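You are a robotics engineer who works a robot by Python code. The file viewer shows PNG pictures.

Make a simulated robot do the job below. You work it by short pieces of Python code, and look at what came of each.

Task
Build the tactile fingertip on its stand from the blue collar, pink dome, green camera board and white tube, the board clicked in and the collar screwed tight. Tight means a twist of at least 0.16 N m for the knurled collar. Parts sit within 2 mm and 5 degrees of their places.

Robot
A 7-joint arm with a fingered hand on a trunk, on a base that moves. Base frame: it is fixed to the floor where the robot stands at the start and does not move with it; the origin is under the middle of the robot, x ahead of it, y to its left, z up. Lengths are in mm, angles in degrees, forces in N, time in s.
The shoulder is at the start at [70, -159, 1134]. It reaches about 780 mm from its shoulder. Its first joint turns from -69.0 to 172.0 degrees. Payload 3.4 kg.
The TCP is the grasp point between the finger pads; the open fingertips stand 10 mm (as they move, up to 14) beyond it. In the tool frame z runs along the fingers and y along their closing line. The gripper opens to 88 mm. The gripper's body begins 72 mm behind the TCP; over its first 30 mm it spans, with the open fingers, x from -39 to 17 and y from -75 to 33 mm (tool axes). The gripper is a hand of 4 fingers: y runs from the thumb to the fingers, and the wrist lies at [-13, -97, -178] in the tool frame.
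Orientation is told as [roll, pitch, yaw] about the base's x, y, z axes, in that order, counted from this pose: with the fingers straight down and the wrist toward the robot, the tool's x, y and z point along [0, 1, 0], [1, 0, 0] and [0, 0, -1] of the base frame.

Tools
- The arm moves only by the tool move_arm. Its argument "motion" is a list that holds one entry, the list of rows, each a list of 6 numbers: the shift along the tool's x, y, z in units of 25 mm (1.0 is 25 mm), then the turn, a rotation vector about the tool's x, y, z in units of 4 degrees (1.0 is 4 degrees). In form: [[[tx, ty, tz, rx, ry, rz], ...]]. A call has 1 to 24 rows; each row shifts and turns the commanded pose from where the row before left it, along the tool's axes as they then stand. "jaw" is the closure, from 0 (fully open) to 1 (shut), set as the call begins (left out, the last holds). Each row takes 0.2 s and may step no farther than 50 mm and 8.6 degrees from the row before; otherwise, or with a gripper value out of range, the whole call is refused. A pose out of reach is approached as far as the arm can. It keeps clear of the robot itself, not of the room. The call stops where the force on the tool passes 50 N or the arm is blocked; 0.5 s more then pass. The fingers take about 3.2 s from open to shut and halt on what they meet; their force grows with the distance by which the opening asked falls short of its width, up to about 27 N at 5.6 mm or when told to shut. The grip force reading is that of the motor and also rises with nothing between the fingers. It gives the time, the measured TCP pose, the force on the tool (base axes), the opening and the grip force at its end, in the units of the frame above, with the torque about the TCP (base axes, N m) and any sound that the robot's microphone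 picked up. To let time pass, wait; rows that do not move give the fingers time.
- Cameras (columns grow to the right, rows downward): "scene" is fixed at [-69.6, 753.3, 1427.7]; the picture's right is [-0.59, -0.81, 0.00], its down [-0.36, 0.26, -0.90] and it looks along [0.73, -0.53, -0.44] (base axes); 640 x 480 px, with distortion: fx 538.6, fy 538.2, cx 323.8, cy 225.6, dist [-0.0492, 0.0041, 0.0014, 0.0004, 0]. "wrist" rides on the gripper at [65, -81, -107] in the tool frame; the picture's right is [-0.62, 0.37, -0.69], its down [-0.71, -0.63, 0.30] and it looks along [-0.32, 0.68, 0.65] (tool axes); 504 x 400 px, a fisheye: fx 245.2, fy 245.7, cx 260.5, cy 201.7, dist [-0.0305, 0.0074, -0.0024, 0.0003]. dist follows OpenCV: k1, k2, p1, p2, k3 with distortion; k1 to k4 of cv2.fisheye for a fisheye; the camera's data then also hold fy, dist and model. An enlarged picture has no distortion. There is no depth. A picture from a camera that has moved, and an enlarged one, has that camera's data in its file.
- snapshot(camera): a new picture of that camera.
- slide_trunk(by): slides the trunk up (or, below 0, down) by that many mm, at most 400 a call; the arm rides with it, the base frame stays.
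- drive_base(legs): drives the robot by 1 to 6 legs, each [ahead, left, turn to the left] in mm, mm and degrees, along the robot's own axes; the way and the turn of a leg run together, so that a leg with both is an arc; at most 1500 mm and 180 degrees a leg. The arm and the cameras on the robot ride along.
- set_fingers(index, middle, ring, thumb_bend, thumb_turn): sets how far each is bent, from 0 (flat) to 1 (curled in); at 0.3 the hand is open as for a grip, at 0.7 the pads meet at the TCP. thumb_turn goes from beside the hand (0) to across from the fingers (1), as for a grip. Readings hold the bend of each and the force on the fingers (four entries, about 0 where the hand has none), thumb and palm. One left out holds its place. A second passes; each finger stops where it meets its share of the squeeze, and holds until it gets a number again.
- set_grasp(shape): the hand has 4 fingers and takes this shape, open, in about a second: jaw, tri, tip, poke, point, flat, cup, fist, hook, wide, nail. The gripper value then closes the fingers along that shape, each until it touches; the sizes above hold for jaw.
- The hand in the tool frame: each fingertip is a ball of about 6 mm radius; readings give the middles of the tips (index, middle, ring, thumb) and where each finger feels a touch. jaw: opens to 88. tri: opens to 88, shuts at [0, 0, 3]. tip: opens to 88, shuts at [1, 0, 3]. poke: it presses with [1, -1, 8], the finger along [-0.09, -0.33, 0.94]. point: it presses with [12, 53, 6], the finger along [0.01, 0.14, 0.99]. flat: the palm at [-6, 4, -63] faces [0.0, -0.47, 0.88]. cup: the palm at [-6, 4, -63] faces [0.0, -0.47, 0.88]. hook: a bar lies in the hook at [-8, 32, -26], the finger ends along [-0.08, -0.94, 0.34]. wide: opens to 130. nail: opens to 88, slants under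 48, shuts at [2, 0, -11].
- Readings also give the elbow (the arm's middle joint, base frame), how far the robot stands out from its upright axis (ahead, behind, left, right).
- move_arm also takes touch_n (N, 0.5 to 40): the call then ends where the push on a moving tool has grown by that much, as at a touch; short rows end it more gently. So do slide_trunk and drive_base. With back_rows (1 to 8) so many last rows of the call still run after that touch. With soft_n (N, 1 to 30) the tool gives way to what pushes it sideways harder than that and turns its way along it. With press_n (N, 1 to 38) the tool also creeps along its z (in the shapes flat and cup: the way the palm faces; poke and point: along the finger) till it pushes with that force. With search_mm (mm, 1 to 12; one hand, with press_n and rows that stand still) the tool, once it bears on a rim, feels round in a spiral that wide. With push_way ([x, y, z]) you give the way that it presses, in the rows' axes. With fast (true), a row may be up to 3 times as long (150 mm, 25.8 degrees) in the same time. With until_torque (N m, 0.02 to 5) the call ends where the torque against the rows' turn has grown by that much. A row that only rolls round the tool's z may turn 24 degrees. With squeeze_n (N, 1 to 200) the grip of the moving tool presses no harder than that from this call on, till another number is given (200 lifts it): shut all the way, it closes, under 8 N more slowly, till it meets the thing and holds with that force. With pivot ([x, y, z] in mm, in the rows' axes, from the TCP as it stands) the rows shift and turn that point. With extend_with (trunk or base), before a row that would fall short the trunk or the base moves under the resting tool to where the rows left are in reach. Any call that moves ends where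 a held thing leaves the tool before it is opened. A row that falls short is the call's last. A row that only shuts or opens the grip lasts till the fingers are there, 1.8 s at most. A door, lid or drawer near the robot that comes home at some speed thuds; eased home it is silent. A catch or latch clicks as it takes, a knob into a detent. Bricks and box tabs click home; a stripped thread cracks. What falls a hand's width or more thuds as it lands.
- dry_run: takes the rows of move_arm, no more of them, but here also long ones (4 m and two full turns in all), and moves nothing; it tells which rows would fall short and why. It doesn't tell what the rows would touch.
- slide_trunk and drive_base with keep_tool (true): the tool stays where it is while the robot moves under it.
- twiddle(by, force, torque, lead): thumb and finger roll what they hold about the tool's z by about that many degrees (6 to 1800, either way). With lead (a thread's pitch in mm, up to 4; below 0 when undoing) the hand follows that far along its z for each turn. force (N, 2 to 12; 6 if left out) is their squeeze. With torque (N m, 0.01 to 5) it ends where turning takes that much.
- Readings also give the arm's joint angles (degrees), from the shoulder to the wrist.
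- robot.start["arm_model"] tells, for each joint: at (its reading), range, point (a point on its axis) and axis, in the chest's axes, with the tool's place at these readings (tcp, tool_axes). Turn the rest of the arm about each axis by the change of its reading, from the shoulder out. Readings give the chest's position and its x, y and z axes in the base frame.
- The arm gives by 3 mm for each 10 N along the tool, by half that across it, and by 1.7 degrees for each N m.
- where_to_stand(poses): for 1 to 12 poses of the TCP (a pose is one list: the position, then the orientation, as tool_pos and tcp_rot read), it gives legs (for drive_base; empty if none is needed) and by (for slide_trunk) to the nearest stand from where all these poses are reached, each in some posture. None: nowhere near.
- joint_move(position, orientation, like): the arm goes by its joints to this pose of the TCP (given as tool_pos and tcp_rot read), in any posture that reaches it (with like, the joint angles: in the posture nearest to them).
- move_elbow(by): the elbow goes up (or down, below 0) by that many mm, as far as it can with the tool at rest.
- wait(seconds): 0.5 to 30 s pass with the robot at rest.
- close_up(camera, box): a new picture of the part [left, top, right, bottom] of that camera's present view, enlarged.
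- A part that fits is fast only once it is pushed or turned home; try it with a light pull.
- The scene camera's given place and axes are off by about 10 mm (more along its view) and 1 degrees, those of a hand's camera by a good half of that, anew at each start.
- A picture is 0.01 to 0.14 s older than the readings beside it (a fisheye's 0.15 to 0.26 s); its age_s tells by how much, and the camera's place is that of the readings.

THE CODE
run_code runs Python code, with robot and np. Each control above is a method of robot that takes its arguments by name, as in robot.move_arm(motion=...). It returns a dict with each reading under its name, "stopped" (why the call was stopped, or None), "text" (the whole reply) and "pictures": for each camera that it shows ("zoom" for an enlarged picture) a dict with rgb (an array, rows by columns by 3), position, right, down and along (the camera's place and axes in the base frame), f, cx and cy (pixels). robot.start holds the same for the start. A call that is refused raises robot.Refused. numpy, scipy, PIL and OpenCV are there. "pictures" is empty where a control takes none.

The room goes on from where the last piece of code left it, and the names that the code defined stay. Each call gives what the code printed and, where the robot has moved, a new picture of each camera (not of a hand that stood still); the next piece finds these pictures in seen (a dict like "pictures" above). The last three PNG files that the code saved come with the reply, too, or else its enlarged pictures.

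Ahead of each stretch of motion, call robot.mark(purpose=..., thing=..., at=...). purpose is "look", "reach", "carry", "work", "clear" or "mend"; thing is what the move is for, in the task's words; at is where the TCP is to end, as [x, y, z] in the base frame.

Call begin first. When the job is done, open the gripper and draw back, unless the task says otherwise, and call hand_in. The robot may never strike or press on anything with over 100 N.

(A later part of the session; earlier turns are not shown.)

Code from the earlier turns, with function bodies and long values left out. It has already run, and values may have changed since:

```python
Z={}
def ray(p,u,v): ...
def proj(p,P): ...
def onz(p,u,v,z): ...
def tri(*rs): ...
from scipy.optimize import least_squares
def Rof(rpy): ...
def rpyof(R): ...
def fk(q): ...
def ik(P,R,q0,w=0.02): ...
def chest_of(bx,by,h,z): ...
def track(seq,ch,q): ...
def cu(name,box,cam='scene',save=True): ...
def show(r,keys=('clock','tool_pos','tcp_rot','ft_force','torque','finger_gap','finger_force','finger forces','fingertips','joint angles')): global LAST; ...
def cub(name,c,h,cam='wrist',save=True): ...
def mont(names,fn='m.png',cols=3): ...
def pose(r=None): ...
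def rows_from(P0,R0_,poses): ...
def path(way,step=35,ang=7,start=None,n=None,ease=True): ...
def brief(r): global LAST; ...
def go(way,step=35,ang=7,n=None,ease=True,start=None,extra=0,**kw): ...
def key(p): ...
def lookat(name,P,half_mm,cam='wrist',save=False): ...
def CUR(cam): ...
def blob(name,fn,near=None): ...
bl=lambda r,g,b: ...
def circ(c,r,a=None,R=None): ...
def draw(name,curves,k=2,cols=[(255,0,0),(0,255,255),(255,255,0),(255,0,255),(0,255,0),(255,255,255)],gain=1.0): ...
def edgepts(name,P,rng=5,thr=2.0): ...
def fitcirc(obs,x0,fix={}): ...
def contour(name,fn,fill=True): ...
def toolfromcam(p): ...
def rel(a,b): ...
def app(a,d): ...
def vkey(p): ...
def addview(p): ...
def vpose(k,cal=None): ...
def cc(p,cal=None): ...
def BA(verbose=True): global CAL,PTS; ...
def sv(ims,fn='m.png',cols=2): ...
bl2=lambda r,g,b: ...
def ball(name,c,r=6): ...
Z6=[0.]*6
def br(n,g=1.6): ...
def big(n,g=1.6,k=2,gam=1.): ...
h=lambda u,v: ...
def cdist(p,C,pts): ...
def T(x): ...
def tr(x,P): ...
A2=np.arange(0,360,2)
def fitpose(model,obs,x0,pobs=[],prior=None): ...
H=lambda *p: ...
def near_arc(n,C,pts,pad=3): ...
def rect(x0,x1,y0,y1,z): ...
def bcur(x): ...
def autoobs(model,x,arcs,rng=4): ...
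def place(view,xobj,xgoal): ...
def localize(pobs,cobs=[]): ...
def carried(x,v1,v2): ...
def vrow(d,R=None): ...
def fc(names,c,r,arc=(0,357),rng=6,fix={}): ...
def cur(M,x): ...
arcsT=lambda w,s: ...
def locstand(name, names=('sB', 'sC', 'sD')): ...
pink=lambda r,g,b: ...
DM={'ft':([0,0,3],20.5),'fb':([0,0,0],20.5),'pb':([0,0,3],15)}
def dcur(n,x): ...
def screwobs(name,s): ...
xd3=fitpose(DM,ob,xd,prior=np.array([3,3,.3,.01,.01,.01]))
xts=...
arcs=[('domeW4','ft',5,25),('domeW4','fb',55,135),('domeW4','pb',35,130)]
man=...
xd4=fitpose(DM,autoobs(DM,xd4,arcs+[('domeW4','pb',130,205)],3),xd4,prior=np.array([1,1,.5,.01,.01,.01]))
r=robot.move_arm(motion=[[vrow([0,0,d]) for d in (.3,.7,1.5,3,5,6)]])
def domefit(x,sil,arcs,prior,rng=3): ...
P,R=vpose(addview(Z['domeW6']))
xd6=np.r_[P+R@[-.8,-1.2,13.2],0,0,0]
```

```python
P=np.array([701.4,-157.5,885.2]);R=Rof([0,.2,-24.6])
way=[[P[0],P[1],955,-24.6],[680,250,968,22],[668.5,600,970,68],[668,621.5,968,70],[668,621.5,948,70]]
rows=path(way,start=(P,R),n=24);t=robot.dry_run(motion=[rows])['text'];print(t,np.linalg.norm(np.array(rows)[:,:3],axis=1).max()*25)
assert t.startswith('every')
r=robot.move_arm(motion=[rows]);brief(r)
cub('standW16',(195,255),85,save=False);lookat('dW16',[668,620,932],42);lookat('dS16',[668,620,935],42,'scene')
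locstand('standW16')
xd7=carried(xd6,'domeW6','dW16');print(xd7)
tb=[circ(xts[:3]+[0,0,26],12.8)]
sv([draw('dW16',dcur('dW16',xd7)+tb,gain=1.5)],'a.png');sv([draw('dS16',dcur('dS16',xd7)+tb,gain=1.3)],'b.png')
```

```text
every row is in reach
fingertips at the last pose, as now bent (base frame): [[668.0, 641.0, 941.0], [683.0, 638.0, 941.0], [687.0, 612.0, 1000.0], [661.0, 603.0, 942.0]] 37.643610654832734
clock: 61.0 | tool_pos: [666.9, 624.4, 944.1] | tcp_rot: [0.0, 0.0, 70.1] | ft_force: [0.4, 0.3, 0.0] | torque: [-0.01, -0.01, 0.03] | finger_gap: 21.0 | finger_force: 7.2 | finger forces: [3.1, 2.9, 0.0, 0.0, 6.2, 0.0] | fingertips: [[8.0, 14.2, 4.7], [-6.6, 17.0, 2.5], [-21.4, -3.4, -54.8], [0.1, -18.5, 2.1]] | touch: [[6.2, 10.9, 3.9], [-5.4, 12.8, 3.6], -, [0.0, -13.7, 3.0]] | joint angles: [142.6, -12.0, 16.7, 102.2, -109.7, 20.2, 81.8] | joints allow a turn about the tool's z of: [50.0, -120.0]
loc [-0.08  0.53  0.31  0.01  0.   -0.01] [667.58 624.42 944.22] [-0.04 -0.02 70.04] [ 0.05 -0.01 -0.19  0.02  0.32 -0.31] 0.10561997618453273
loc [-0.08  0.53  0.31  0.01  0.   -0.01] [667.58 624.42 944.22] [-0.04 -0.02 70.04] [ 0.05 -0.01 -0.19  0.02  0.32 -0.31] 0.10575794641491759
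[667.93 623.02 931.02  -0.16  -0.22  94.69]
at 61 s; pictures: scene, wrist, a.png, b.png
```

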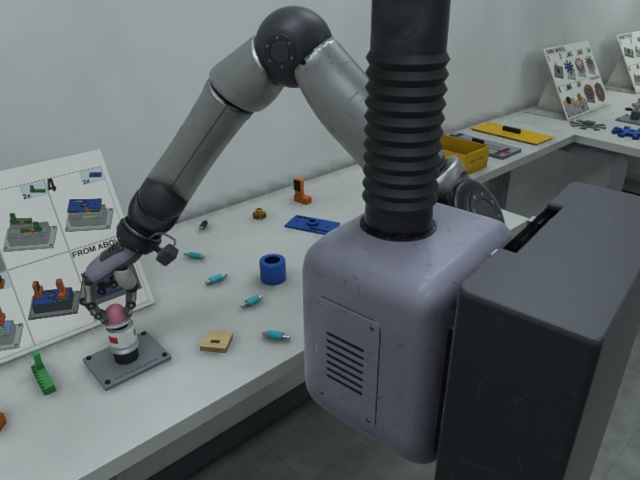

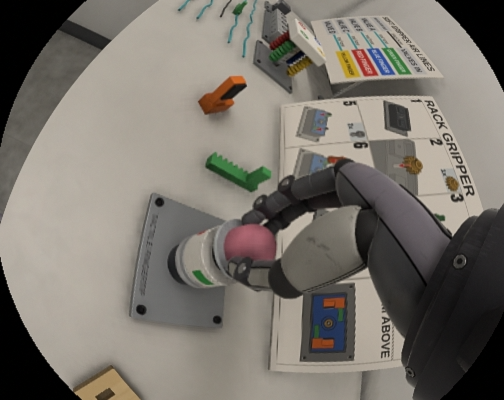

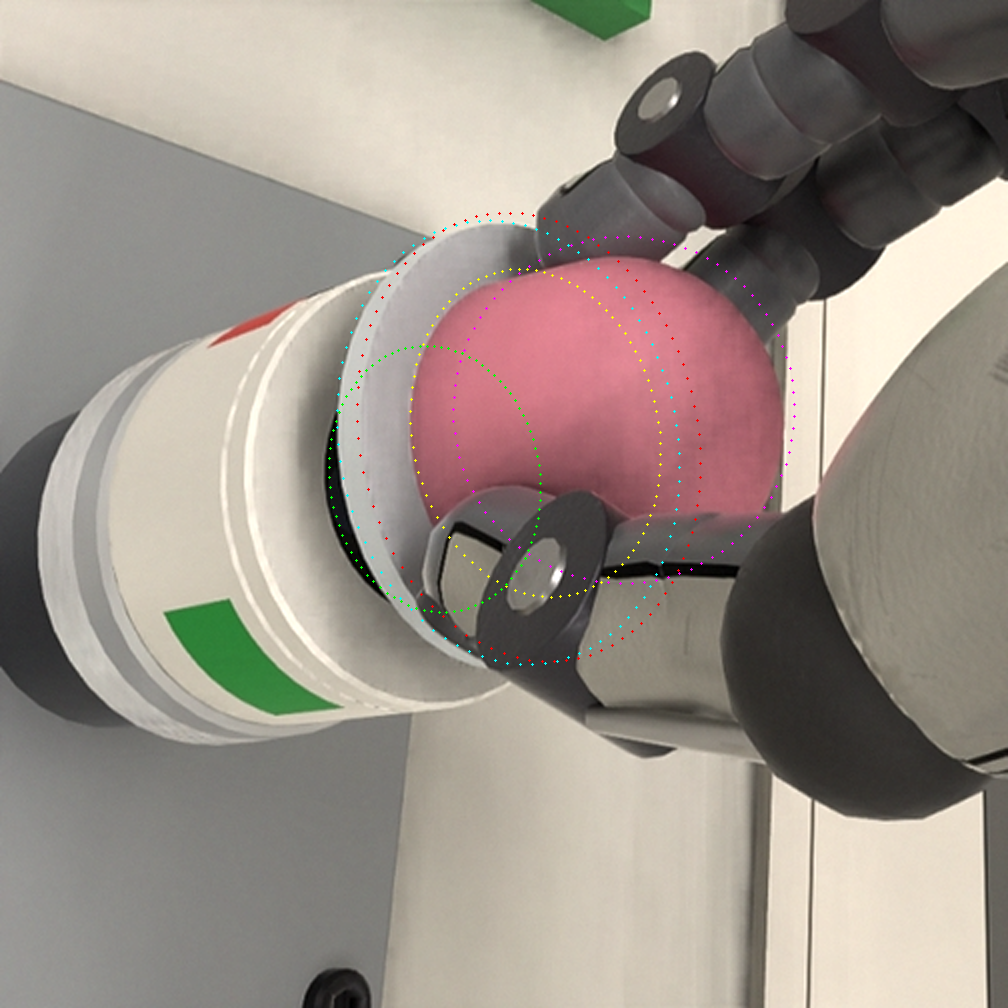

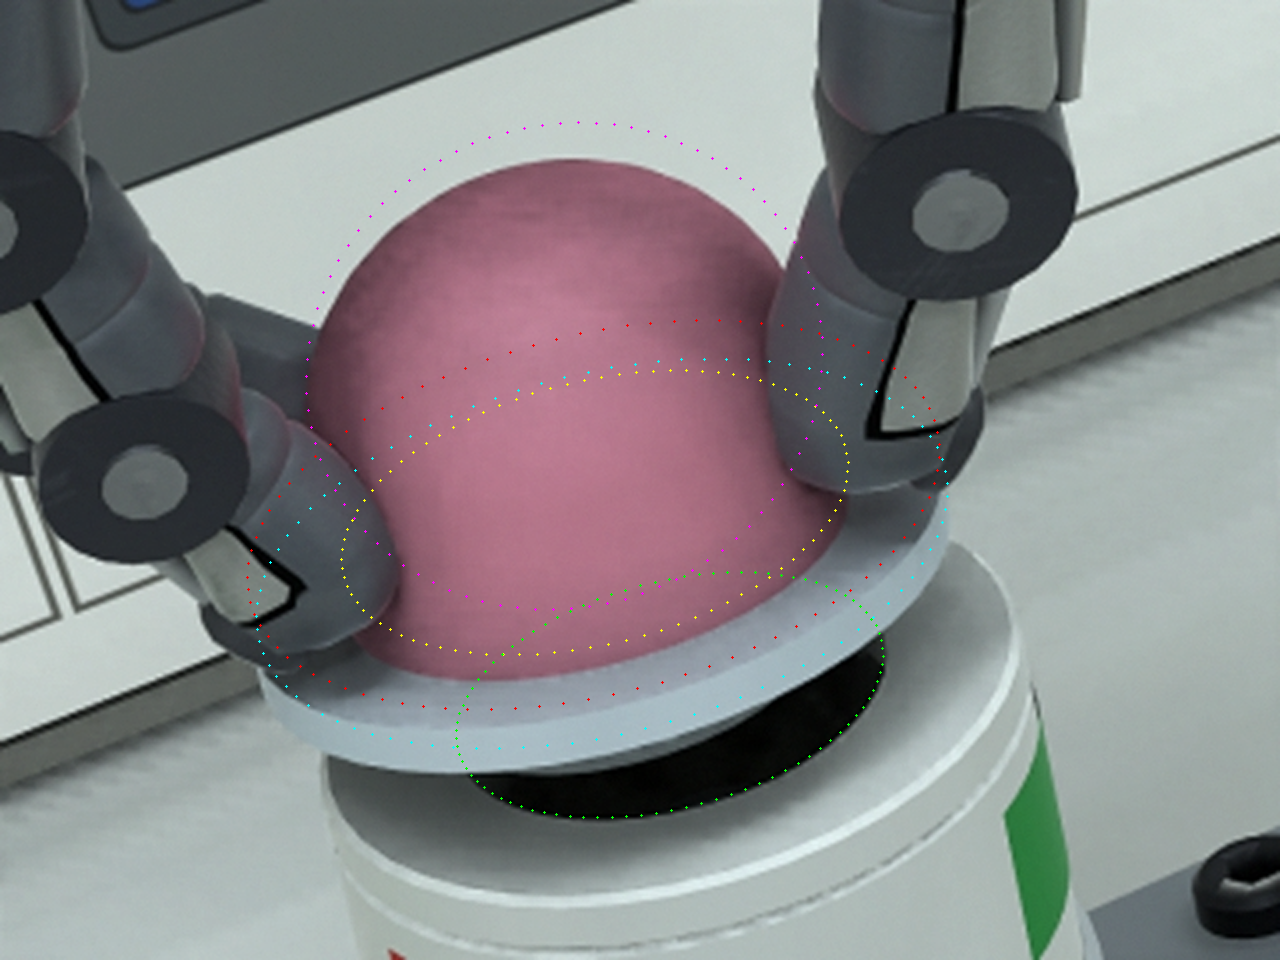

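```python
man=[('dW16','ft',H((490,223))),('dW16','fb',H((337,430),(390,600))),('dW16','pb',H((412,420),(445,307),(430,515))),
('dS16','fb',H((450,773),(700,728),(900,612),(300,735))),('dS16','ft',H((450,734),(700,688))),('dS16','pb',H((470,681),(700,631),(830,540),(380,661)))]
xd7=np.array([667,623,930,0,0,0.]);pr=np.array([5,5,5,5,5,.01])
xd7=fitpose(DM,man,xd7,prior=pr)
def silarc(n,x,pts):
    uv=proj(cc(n),ball(n,tr(x,[0,0,14])[0],15));return [int(4*np.argmin(np.linalg.norm(uv-p,axis=1))) for p in H(*pts)]
print(silarc('dW16',xd7,[(620,256),(760,340),(775,480)]),silarc('dS16',xd7,[(340,280),(570,158),(750,235)]))
arcsd=lambda w,s:[(w,'ft',105,125),(w,'fb',150,230),(w,'pb',130,215),(s,'fb',115,230),(s,'ft',120,230),(s,'pb',120,235)]
sild=lambda w,s:[(w,-70,10),(s,-150,-50)]
for i in range(2): xd7=domefit(xd7,sild('dW16','dS16'),arcsd('dW16','dS16'),pr)
sv([draw('dW16',dcur('dW16',xd7)+tb,gain=1.5)],'a.png');sv([draw('dS16',dcur('dS16',xd7)+tb+[tr(xd7,circ([0,0,-6],12))],gain=1.3)],'b.png')
```

```text
fit [669.17 623.41 927.47  -0.05   3.8   -0.  ] sd [0.34 0.25 0.29 1.01 0.92 0.01] res 0.73 2.5 22
[196, 256, 304] [224, 284, 332]
dome [669.33 623.45 926.83   0.71   5.7   -0.  ] [0.06 0.08 0.06 0.23 0.19 0.01] 0.49 215
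dome [669.35 623.43 926.81   0.72   5.77  -0.  ] [0.06 0.08 0.06 0.23 0.18 0.01] 0.39 221
at 61 s; pictures: a.png, b.png
```

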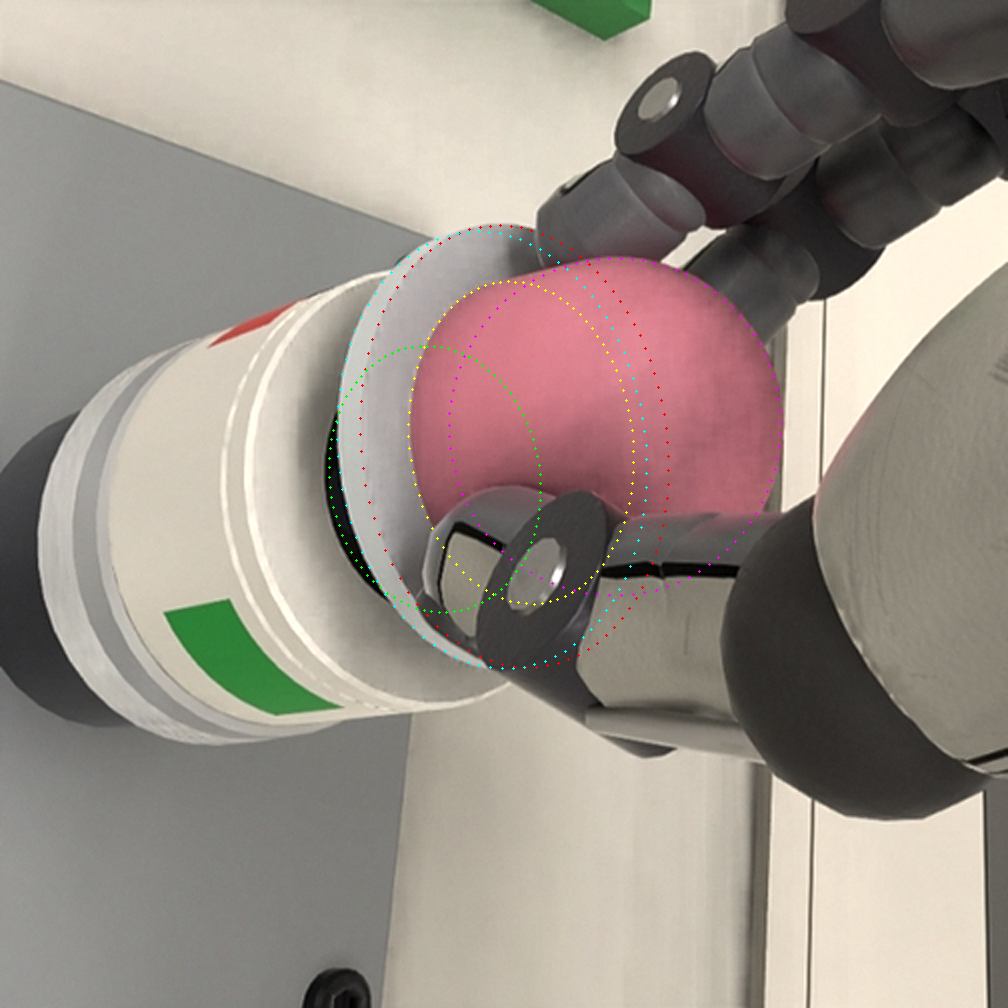

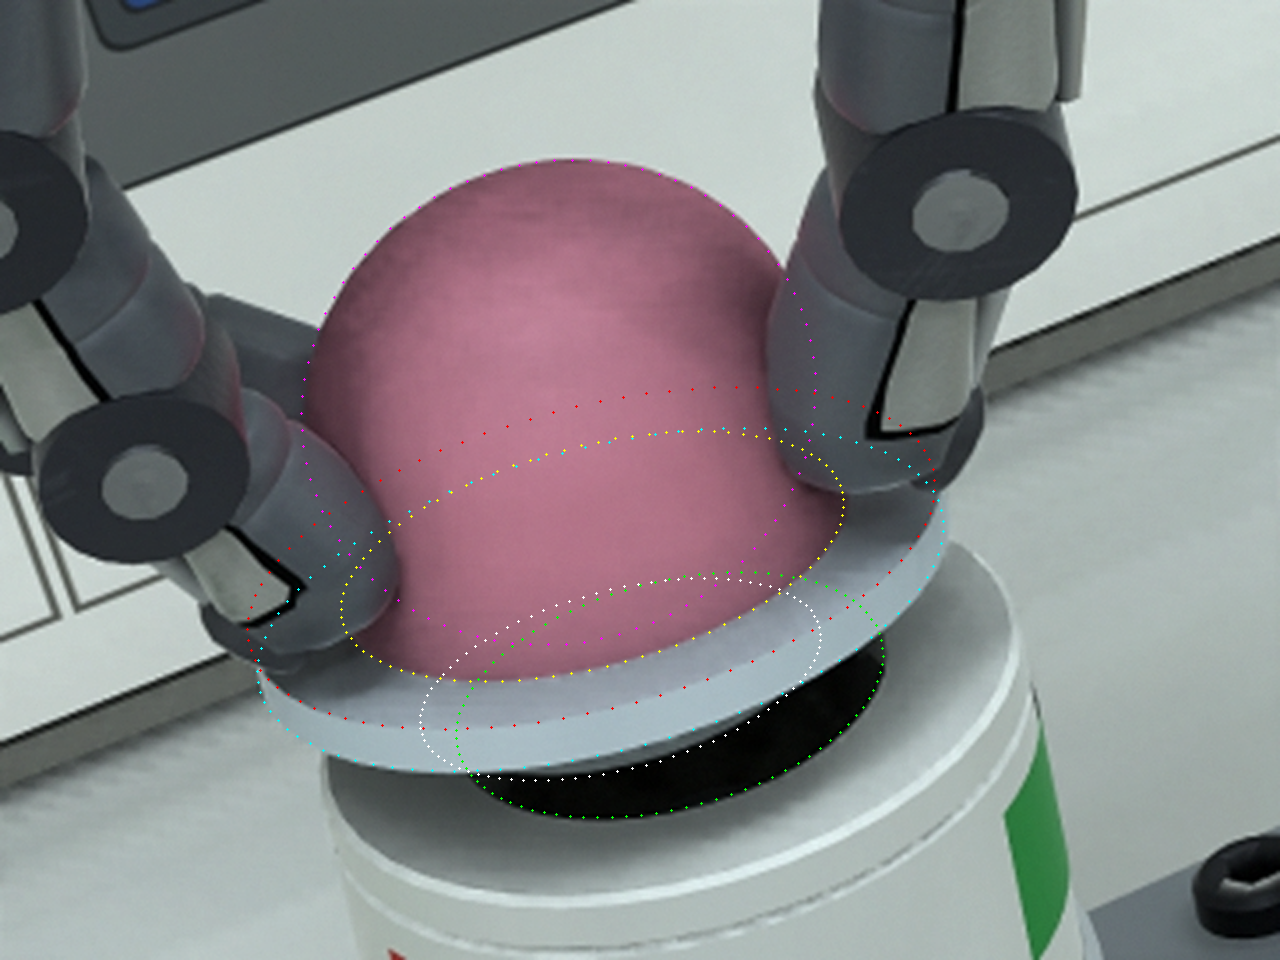

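```python
st,g=place('dW16',xd7,[*xts[:2],926.6,0,0.3,0]);print(g)
r=go([g],start=st,n=3)
cub('standW17',(195,255),85,save=False);lookat('dW17',[668,620,932],42);lookat('dS17',[668,620,935],42,'scene')
locstand('standW17')
xd8=carried(xd7,'dW16','dW17');print(xd8)
for rng in (5,3,3): xd8=domefit(xd8,sild('dW17','dS17'),arcsd('dW17','dS17'),pr,rng)
sv([draw('dW17',dcur('dW17',xd8)+tb,gain=1.5)],'a.png');sv([draw('dS17',dcur('dS17',xd8)+tb+[tr(xd8,circ([0,0,-6],12))],gain=1.3)],'b.png')
```

```text
[664.64 622.15 943.75  -5.43  -1.2   70.13]
clock: 62.1 | tool_pos: [664.8, 621.8, 943.4] | tcp_rot: [-5.2, -1.1, 70.0] | ft_force: [0.4, 0.3, 0.7] | torque: [0.0, 0.02, -0.01] | finger_gap: 22.5 | finger_force: 6.9 | finger forces: [3.0, 3.2, 0.1, 0.0, 6.4, 0.0] | fingertips: [[8.6, 13.4, 2.8], [-6.6, 17.0, 2.5], [-21.4, -3.4, -54.8], [0.3, -17.9, 2.0]] | touch: [[5.1, 10.6, 4.3], [-5.7, 13.3, 3.8], -, [-0.3, -14.4, 2.9]] | joint angles: [142.3, -5.8, 22.9, 106.4, -104.9, 8.4, 70.0] | joints allow a turn about the tool's z of: [170.0, -110.0]
loc [ 1.02 -0.6   0.6  -0.   -0.   -0.01] [665.49 620.55 944.23] [-5.27 -1.09 69.97] [-0.2   0.27  0.03  0.3   0.66 -0.29] 0.2814444567167378
loc [ 1.03 -0.6   0.6  -0.   -0.   -0.01] [665.5  620.55 944.23] [-5.27 -1.09 69.97] [-0.2   0.27  0.03  0.3   0.66 -0.29] 0.2820736993817974
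[668.86 619.31 927.07  -0.05   0.49  -0.16]
dome [668.69 619.67 927.11   0.39   0.88  -0.16] [0.07 0.08 0.07 0.27 0.2  0.01] 0.43 223
dome [668.67 619.69 927.1    0.44   0.93  -0.16] [0.07 0.08 0.07 0.25 0.2  0.01] 0.46 221
dome [668.67 619.69 927.1    0.43   0.93  -0.16] [0.07 0.08 0.07 0.26 0.2  0.01] 0.5 222
at 62 s; pictures: scene, wrist, a.png, b.png
```

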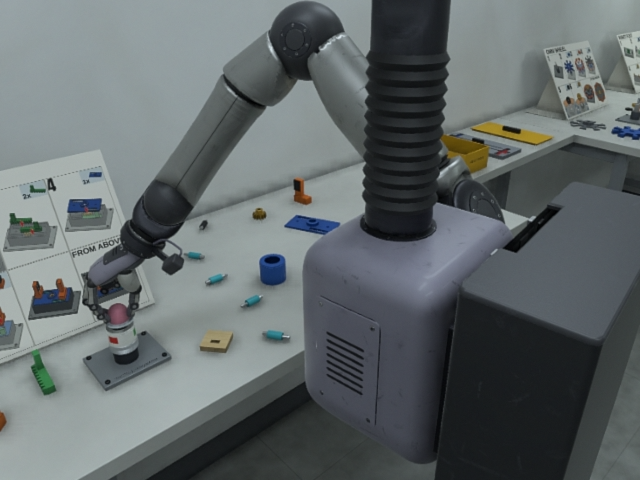

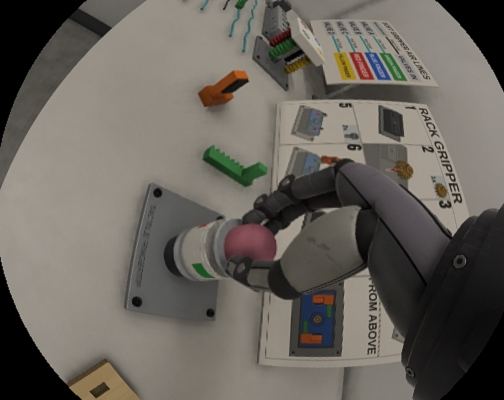

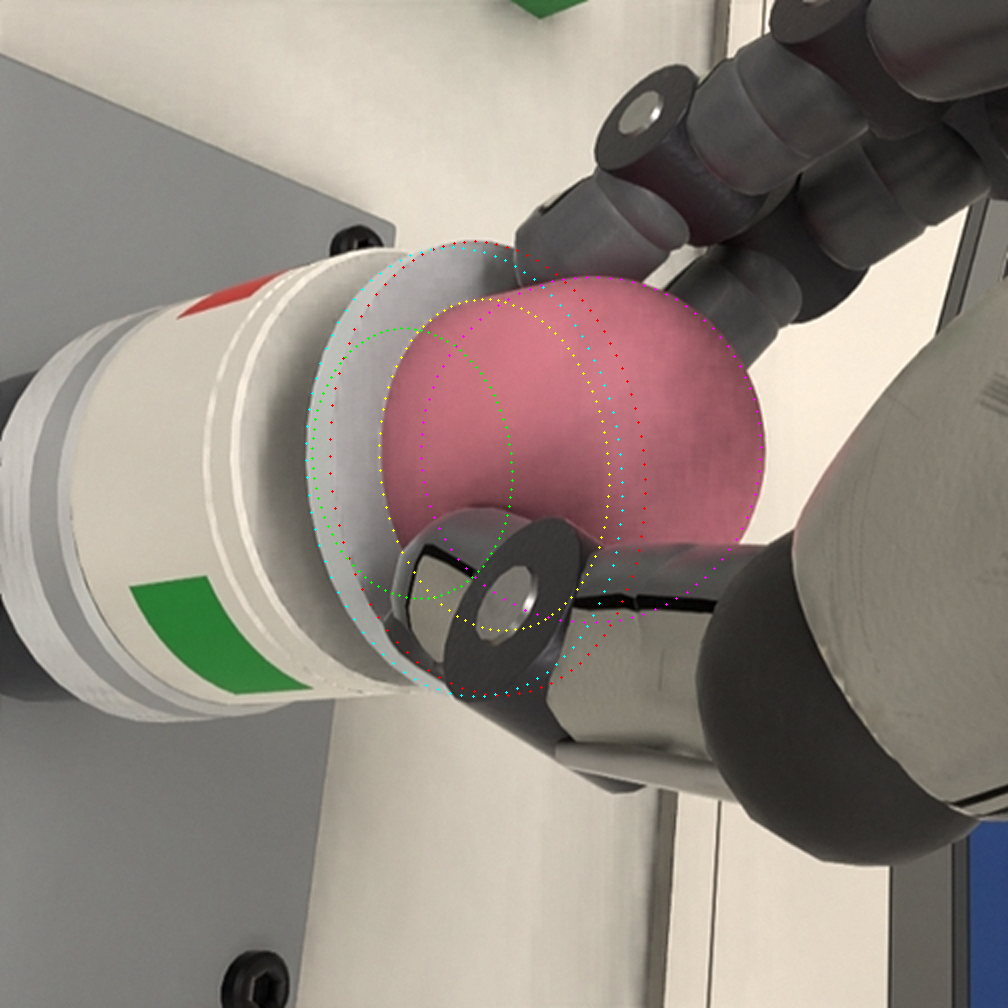

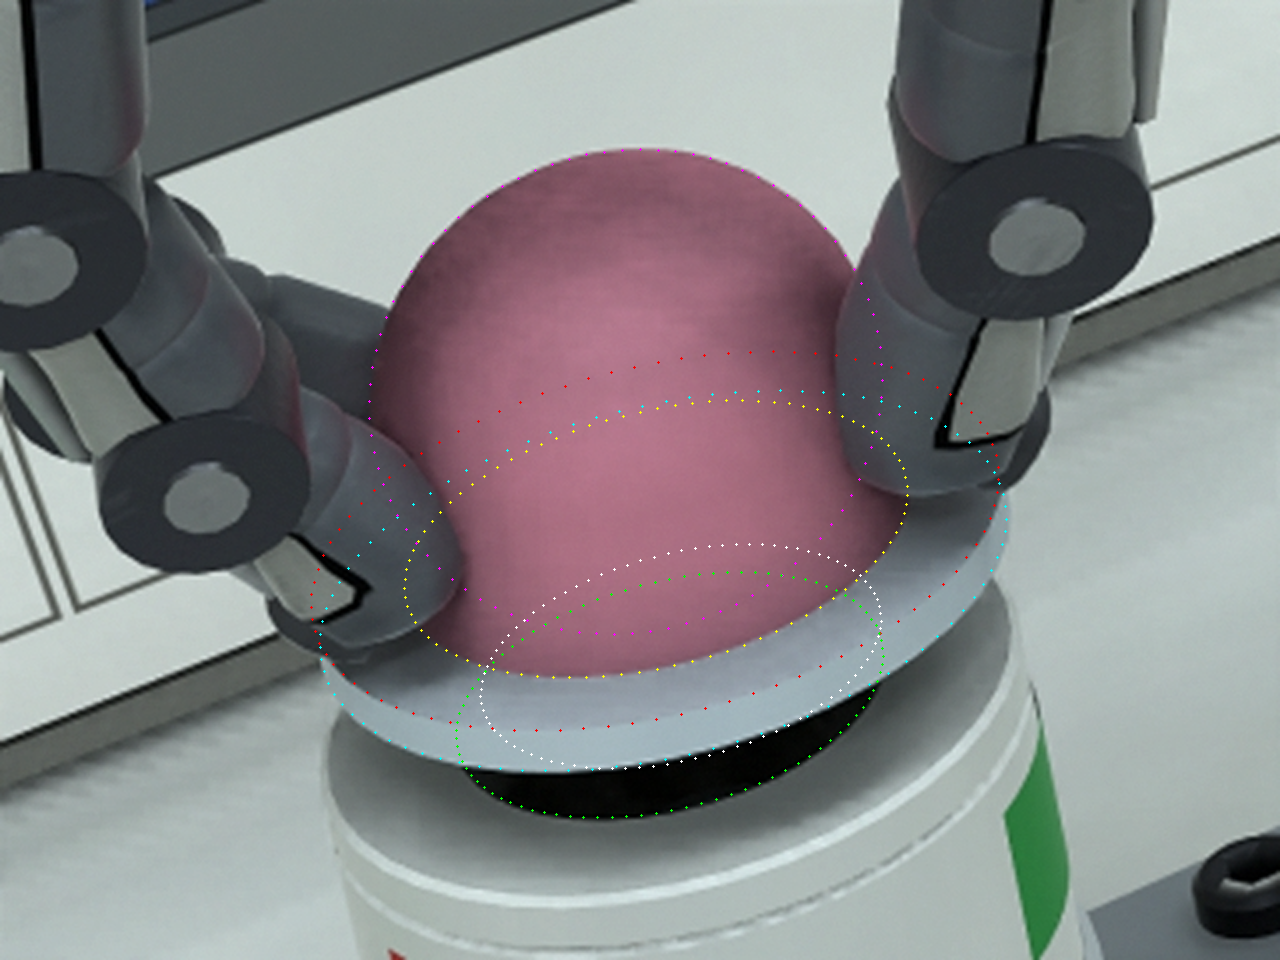

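```python
r=robot.move_arm(motion=[[vrow([-.5,1.1,-.5]),vrow([0,0,-1])]+[vrow([0,0,-1.3])]*6],touch_n=2.5);brief(r)
lookat('dW18',[668,620,928],42);lookat('dS18',[668,620,928],42,'scene')
xg3=np.array([*xts[:2],918.95,0,0,0])
sv([draw('dW18',dcur('dW18',xg3),gain=1.5)],'a.png');sv([draw('dS18',dcur('dS18',xg3),gain=1.3)],'b.png')
```

```text
clock: 64.0 | tool_pos: [664.7, 622.1, 934.7] | tcp_rot: [-5.1, -1.1, 69.8] | ft_force: [-0.3, 1.1, 0.1] | torque: [0.0, -0.02, 0.0] | finger_gap: 22.7 | finger_force: 7.6 | finger forces: [3.1, 3.4, 0.0, 0.0, 6.8, 0.0] | fingertips: [[8.6, 13.4, 2.8], [-7.3, 16.0, 2.3], [-21.4, -3.4, -54.8], [1.2, -18.7, 2.0]] | touch: [[5.5, 11.1, 4.1], [-6.6, 12.8, 3.0], -, [-0.4, -13.9, 2.6]] | joint angles: [139.8, -3.8, 24.3, 106.0, -104.2, 6.0, 67.1] | joints allow a turn about the tool's z of: [170.0, -110.0]
at 64 s; pictures: scene, wrist, a.png, b.png
```

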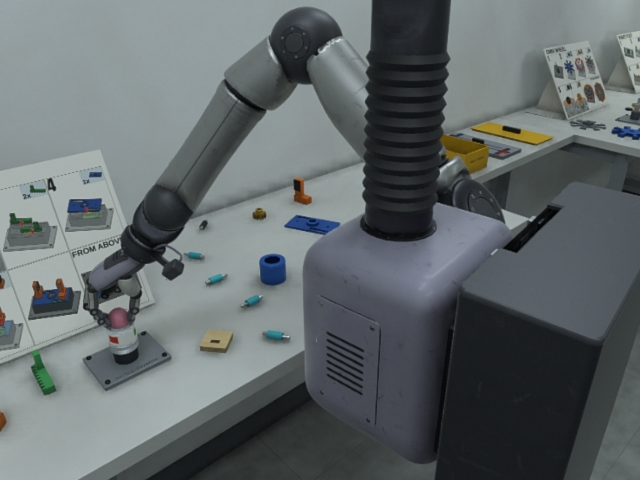

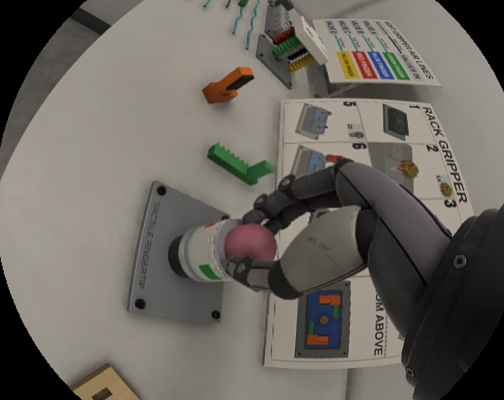

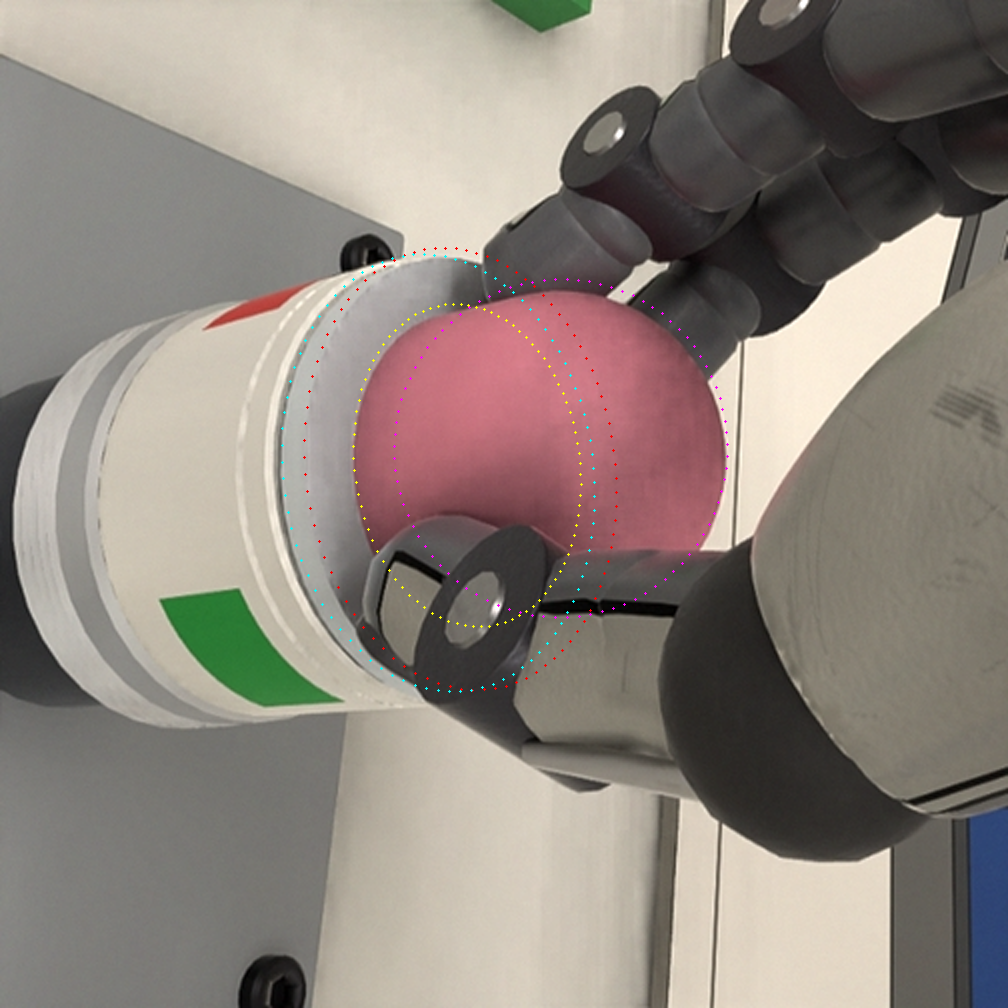

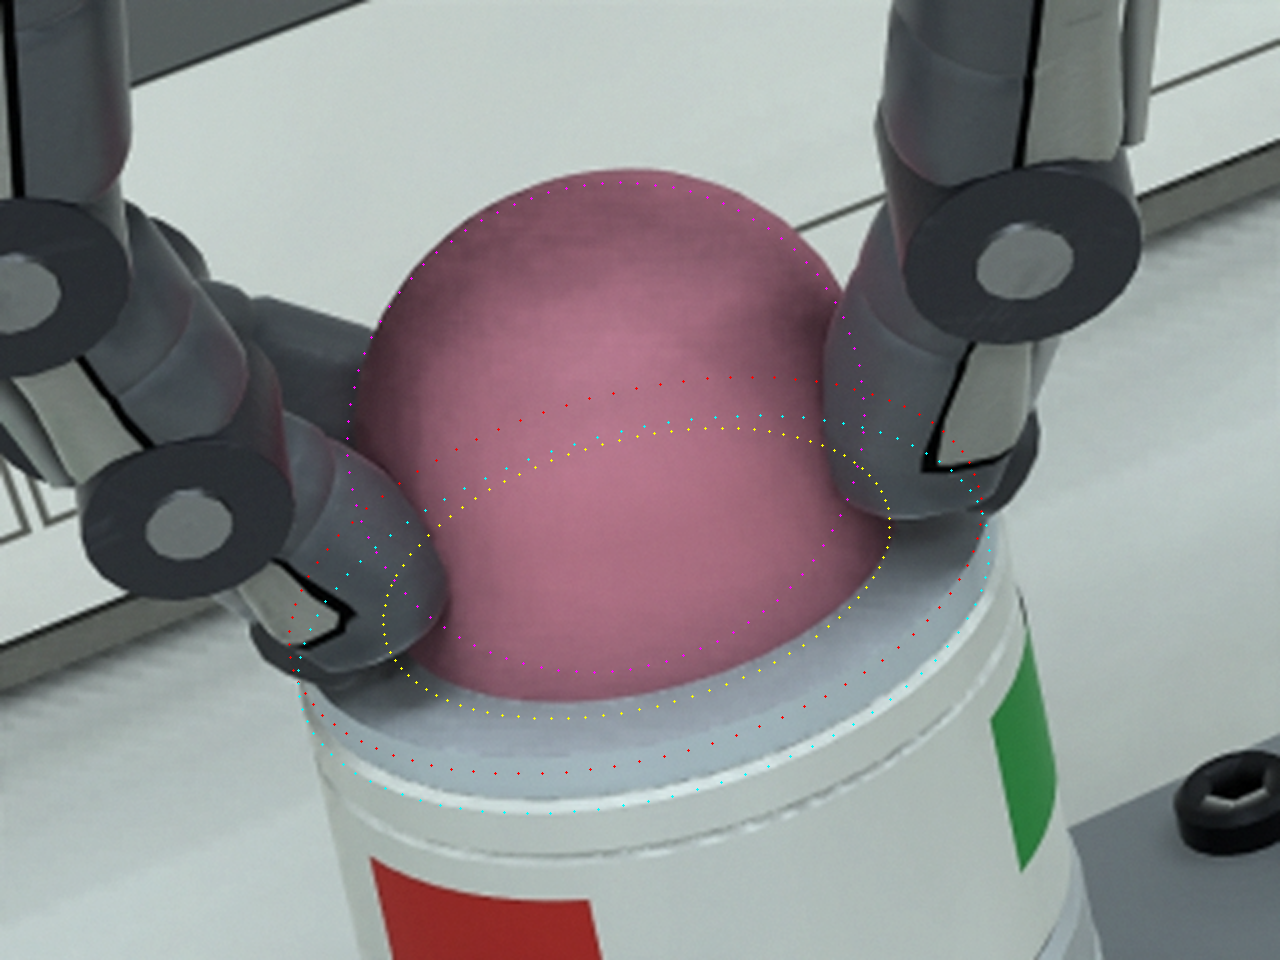

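```python
r=robot.move_arm(motion=[[vrow([-.3,.1,-.6]),vrow([0,0,-.6])]]);brief(r)
robot.mark(purpose='clear',thing='pink dome',at=[665,622,975])
r=robot.move_arm(motion=[[Z6]],jaw=0.56);brief(r)
cub('standW19',(195,255),85,save=False);lookat('dW19',[668,620,928],42);lookat('dS19',[668,620,928],42,'scene')
locstand('standW19')
xd9=xg3.copy()
for rng in (5,3,3): xd9=domefit(xd9,sild('dW19','dS19'),arcsd('dW19','dS19'),pr,rng)
sv([draw('dW19',dcur('dW19',xd9),gain=1.5)],'a.png');sv([draw('dS19',dcur('dS19',xd9),gain=1.3)],'b.png')
```

```text
clock: 64.5 | tool_pos: [664.5, 622.2, 934.3] | tcp_rot: [-5.2, -1.2, 69.9] | ft_force: [-0.8, -0.1, 2.8] | torque: [-0.03, -0.01, 0.01] | finger_gap: 22.8 | finger_force: 6.7 | finger forces: [3.1, 3.8, 0.0, 0.1, 7.1, 0.0] | fingertips: [[7.5, 14.5, 3.2], [-7.3, 16.0, 2.3], [-21.4, -3.4, -54.8], [1.2, -18.7, 2.0]] | touch: [[4.5, 11.1, 4.5], [-5.9, 12.6, 3.6], -, [0.1, -13.8, 3.4]] | joint angles: [139.6, -3.5, 24.7, 106.0, -104.1, 5.5, 66.7] | joints allow a turn about the tool's z of: [170.0, -110.0]
clock: 65.8 | tool_pos: [664.9, 621.5, 934.1] | tcp_rot: [-5.2, -1.1, 69.9] | ft_force: [-0.1, -0.2, 0.1] | mean force: [-0.06, -0.09, 1.06] | torque: [-0.03, 0.0, -0.02] | finger_gap: 38.3 | finger_force: 0.0 | finger forces: [0.1, 0.1, 0.0, 0.0, 0.0, 0.1] | fingertips: [[7.1, 25.0, 3.4], [-7.0, 25.2, 3.4], [-21.0, -5.7, -46.9], [0.0, -25.3, 2.1]] | joint angles: [139.4, -3.4, 24.7, 106.0, -104.1, 5.3, 66.5] | joints allow a turn about the tool's z of: [170.0, -110.0]
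loc [ 0.08 -0.25  0.31 -0.    0.    0.  ] [666.01 621.51 933.66] [-5.22 -1.07 69.94] [ 0.   -0.05 -0.02  0.33  0.16 -0.27] 0.07325336337757996
loc [ 0.08 -0.25  0.31 -0.    0.    0.  ] [666.01 621.51 933.66] [-5.22 -1.07 69.94] [ 0.   -0.05 -0.02  0.33  0.16 -0.27] 0.07390296505514653
dome [668.14 620.43 919.63  -0.87  -0.79   0.  ] [0.15 0.22 0.16 0.79 0.41 0.01] 0.95 134
dome [668.28 620.3  919.68  -0.55  -0.8   -0.  ] [0.12 0.08 0.09 0.32 0.27 0.01] 0.51 154
dome [668.41 620.27 919.51  -0.19  -0.31   0.  ] [0.08 0.12 0.04 0.4  0.21 0.01] 0.69 196
at 66 s; pictures: scene, wrist, a.png, b.png
```

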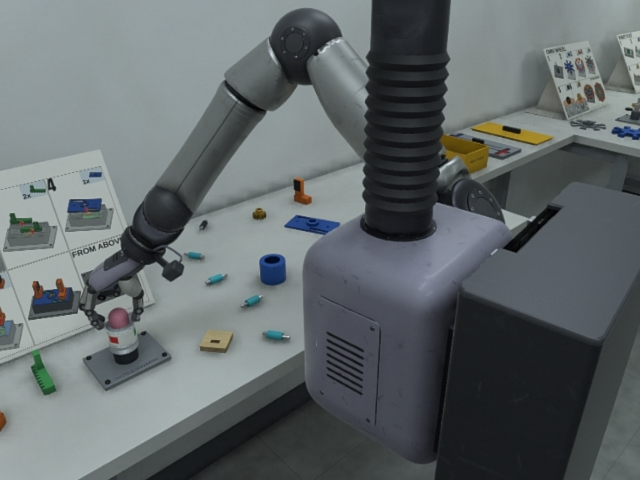

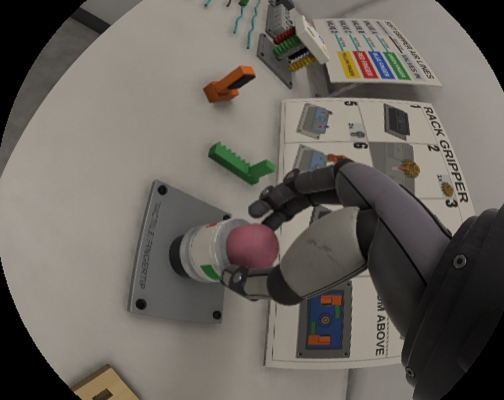

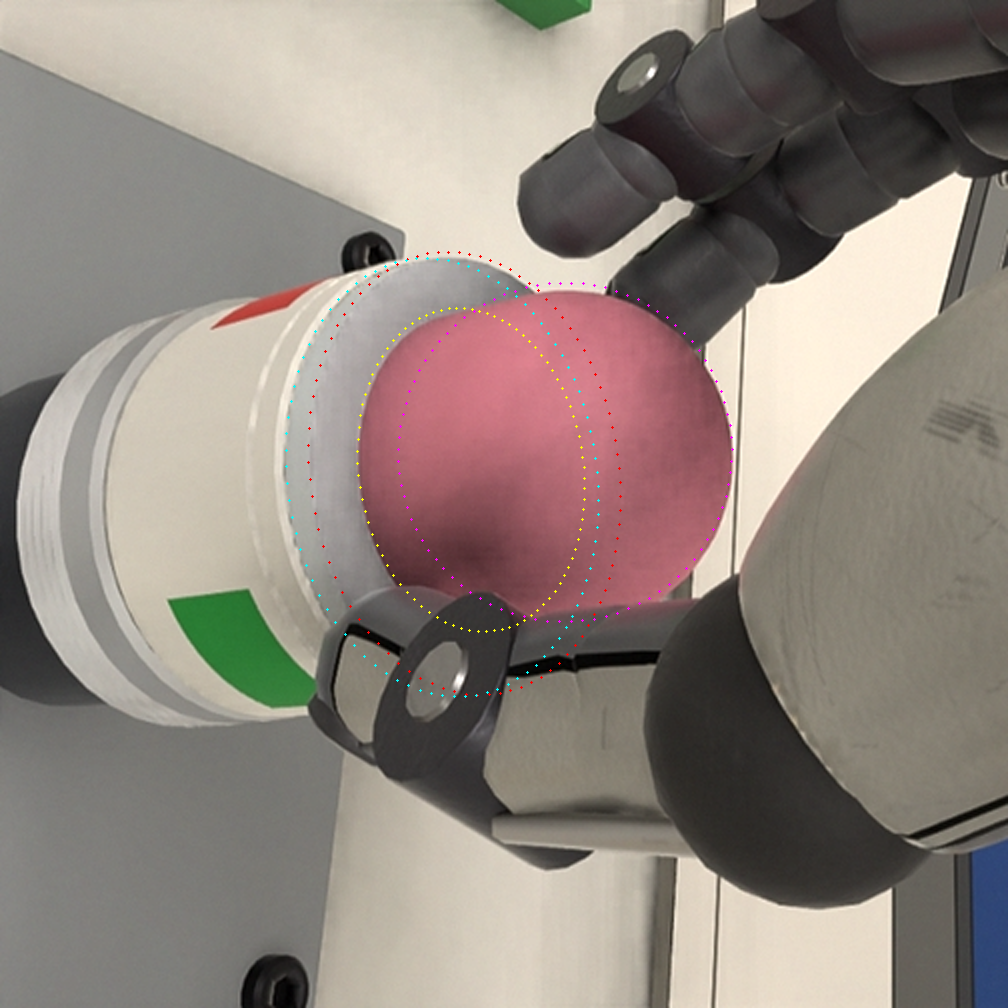

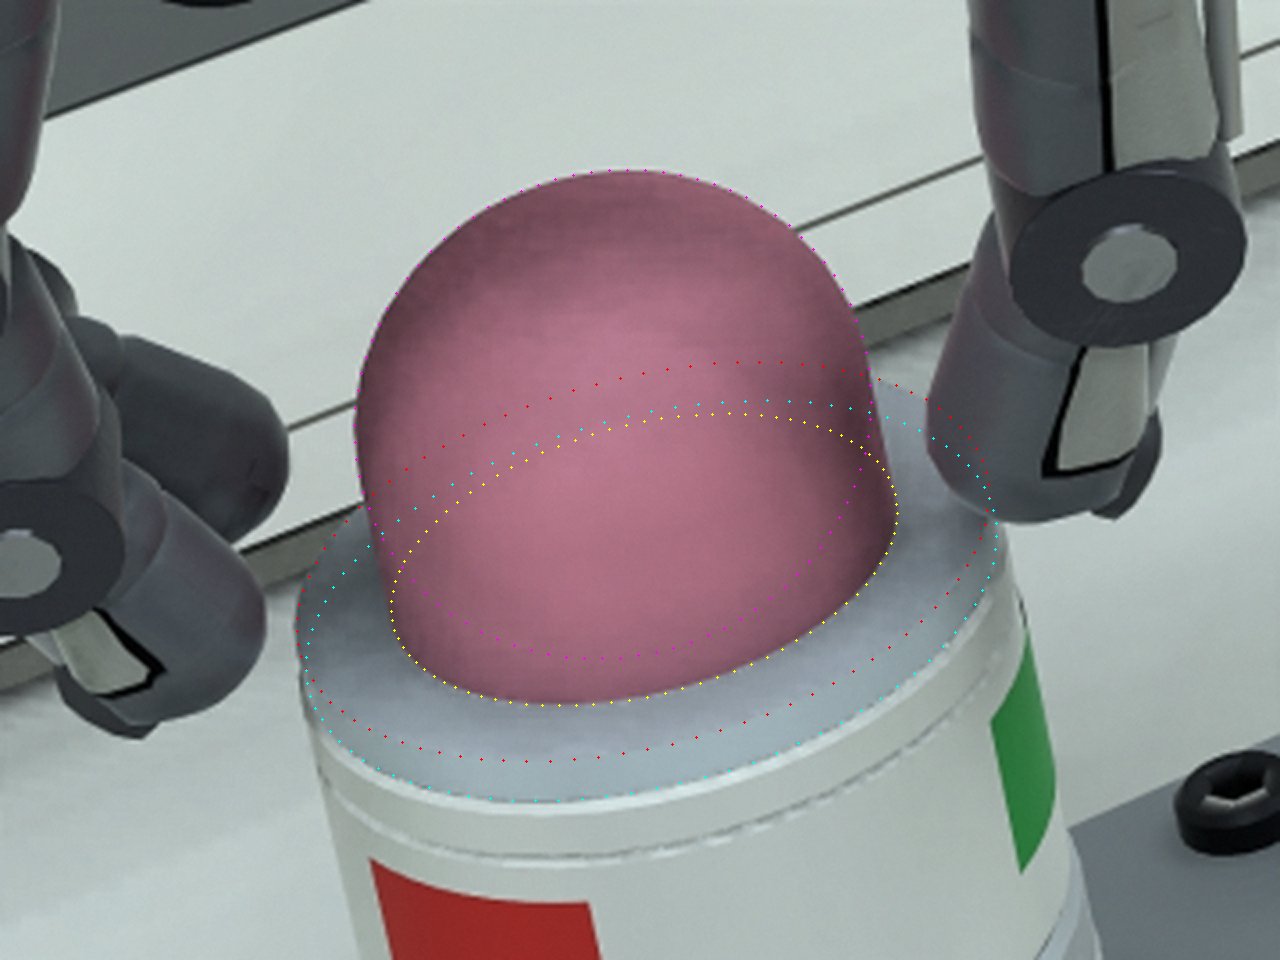

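```python
P,R=vpose('dW19')
way=[[P[0],P[1],985,-4,-1,70],[745,320,975,90],[747.4,303,960,90],[747.4,303,918,90]]
test=way+[[747.4,303,885,90],[747,303,1000,90],[668,620,1010,160],[668,620,920,160]]
rows=path(test,start=(P,R),n=18)+[[0,0,0,0,0,30/4]]*6
print(robot.dry_run(motion=[rows])['text'])
a=rows_from(P,R,[(P+[0,0,7],R),(P+[0,0,22],R)])
b=path(way,start=(P+[0,0,22],R),step=33)
t=robot.dry_run(motion=[a+b])['text'];print(t);assert t.startswith('every')
robot.mark(purpose='reach',thing='blue collar',at=[747,303,885])
r=robot.move_arm(motion=[a+b],jaw=0.22);brief(r)
lookat('cW1',[747.5,303,875],44);lookat('cS1',[747.5,303,890],55,'scene');lookat('dS20',[668,620,912],52,'scene')
CM={'hole':([0,0,43],15.7),'top':([0,0,42.5],25.1),'bot':([0,0,.2],25.4),'hb':([0,0,40.6],15.7)}
xc=np.array([747.4,303.3,849,0,0,0.])
sv([draw('cW1',cur(CM,xc),gain=1.7)],'a.png');sv([draw('cS1',cur(CM,xc),gain=1.5)],'b.png');sv([big('dS20',1.3)],'c.png')
```

```text
every row is in reach
fingertips at the last pose, as now bent (base frame): [[693.0, 619.0, 917.0], [688.0, 606.0, 917.0], [654.0, 603.0, 968.0], [643.0, 630.0, 918.0]]
every row is in reach
fingertips at the last pose, as now bent (base frame): [[740.0, 329.0, 915.0], [754.0, 329.0, 915.0], [768.0, 298.0, 967.0], [747.0, 278.0, 917.0]]
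clock: 70.1 | tool_pos: [747.4, 303.3, 918.7] | tcp_rot: [-0.1, 0.2, 90.1] | ft_force: [0.1, 0.6, 0.2] | torque: [0.02, 0.01, -0.01] | finger_gap: 67.0 | finger_force: 0.0 | finger forces: [0.0, 0.0, 0.0, 0.0, 0.1, 0.1] | fingertips: [[6.8, 40.3, 2.9], [-7.5, 40.5, 2.4], [-21.1, -6.6, -46.9], [0.0, -41.6, 2.3]] | joint angles: [134.8, 22.3, -15.2, 88.3, -141.0, 57.1, 53.0] | joints allow a turn about the tool's z of: [60.0, -140.0]
at 70 s; pictures: scene, wrist, a.png, b.png, c.png
```

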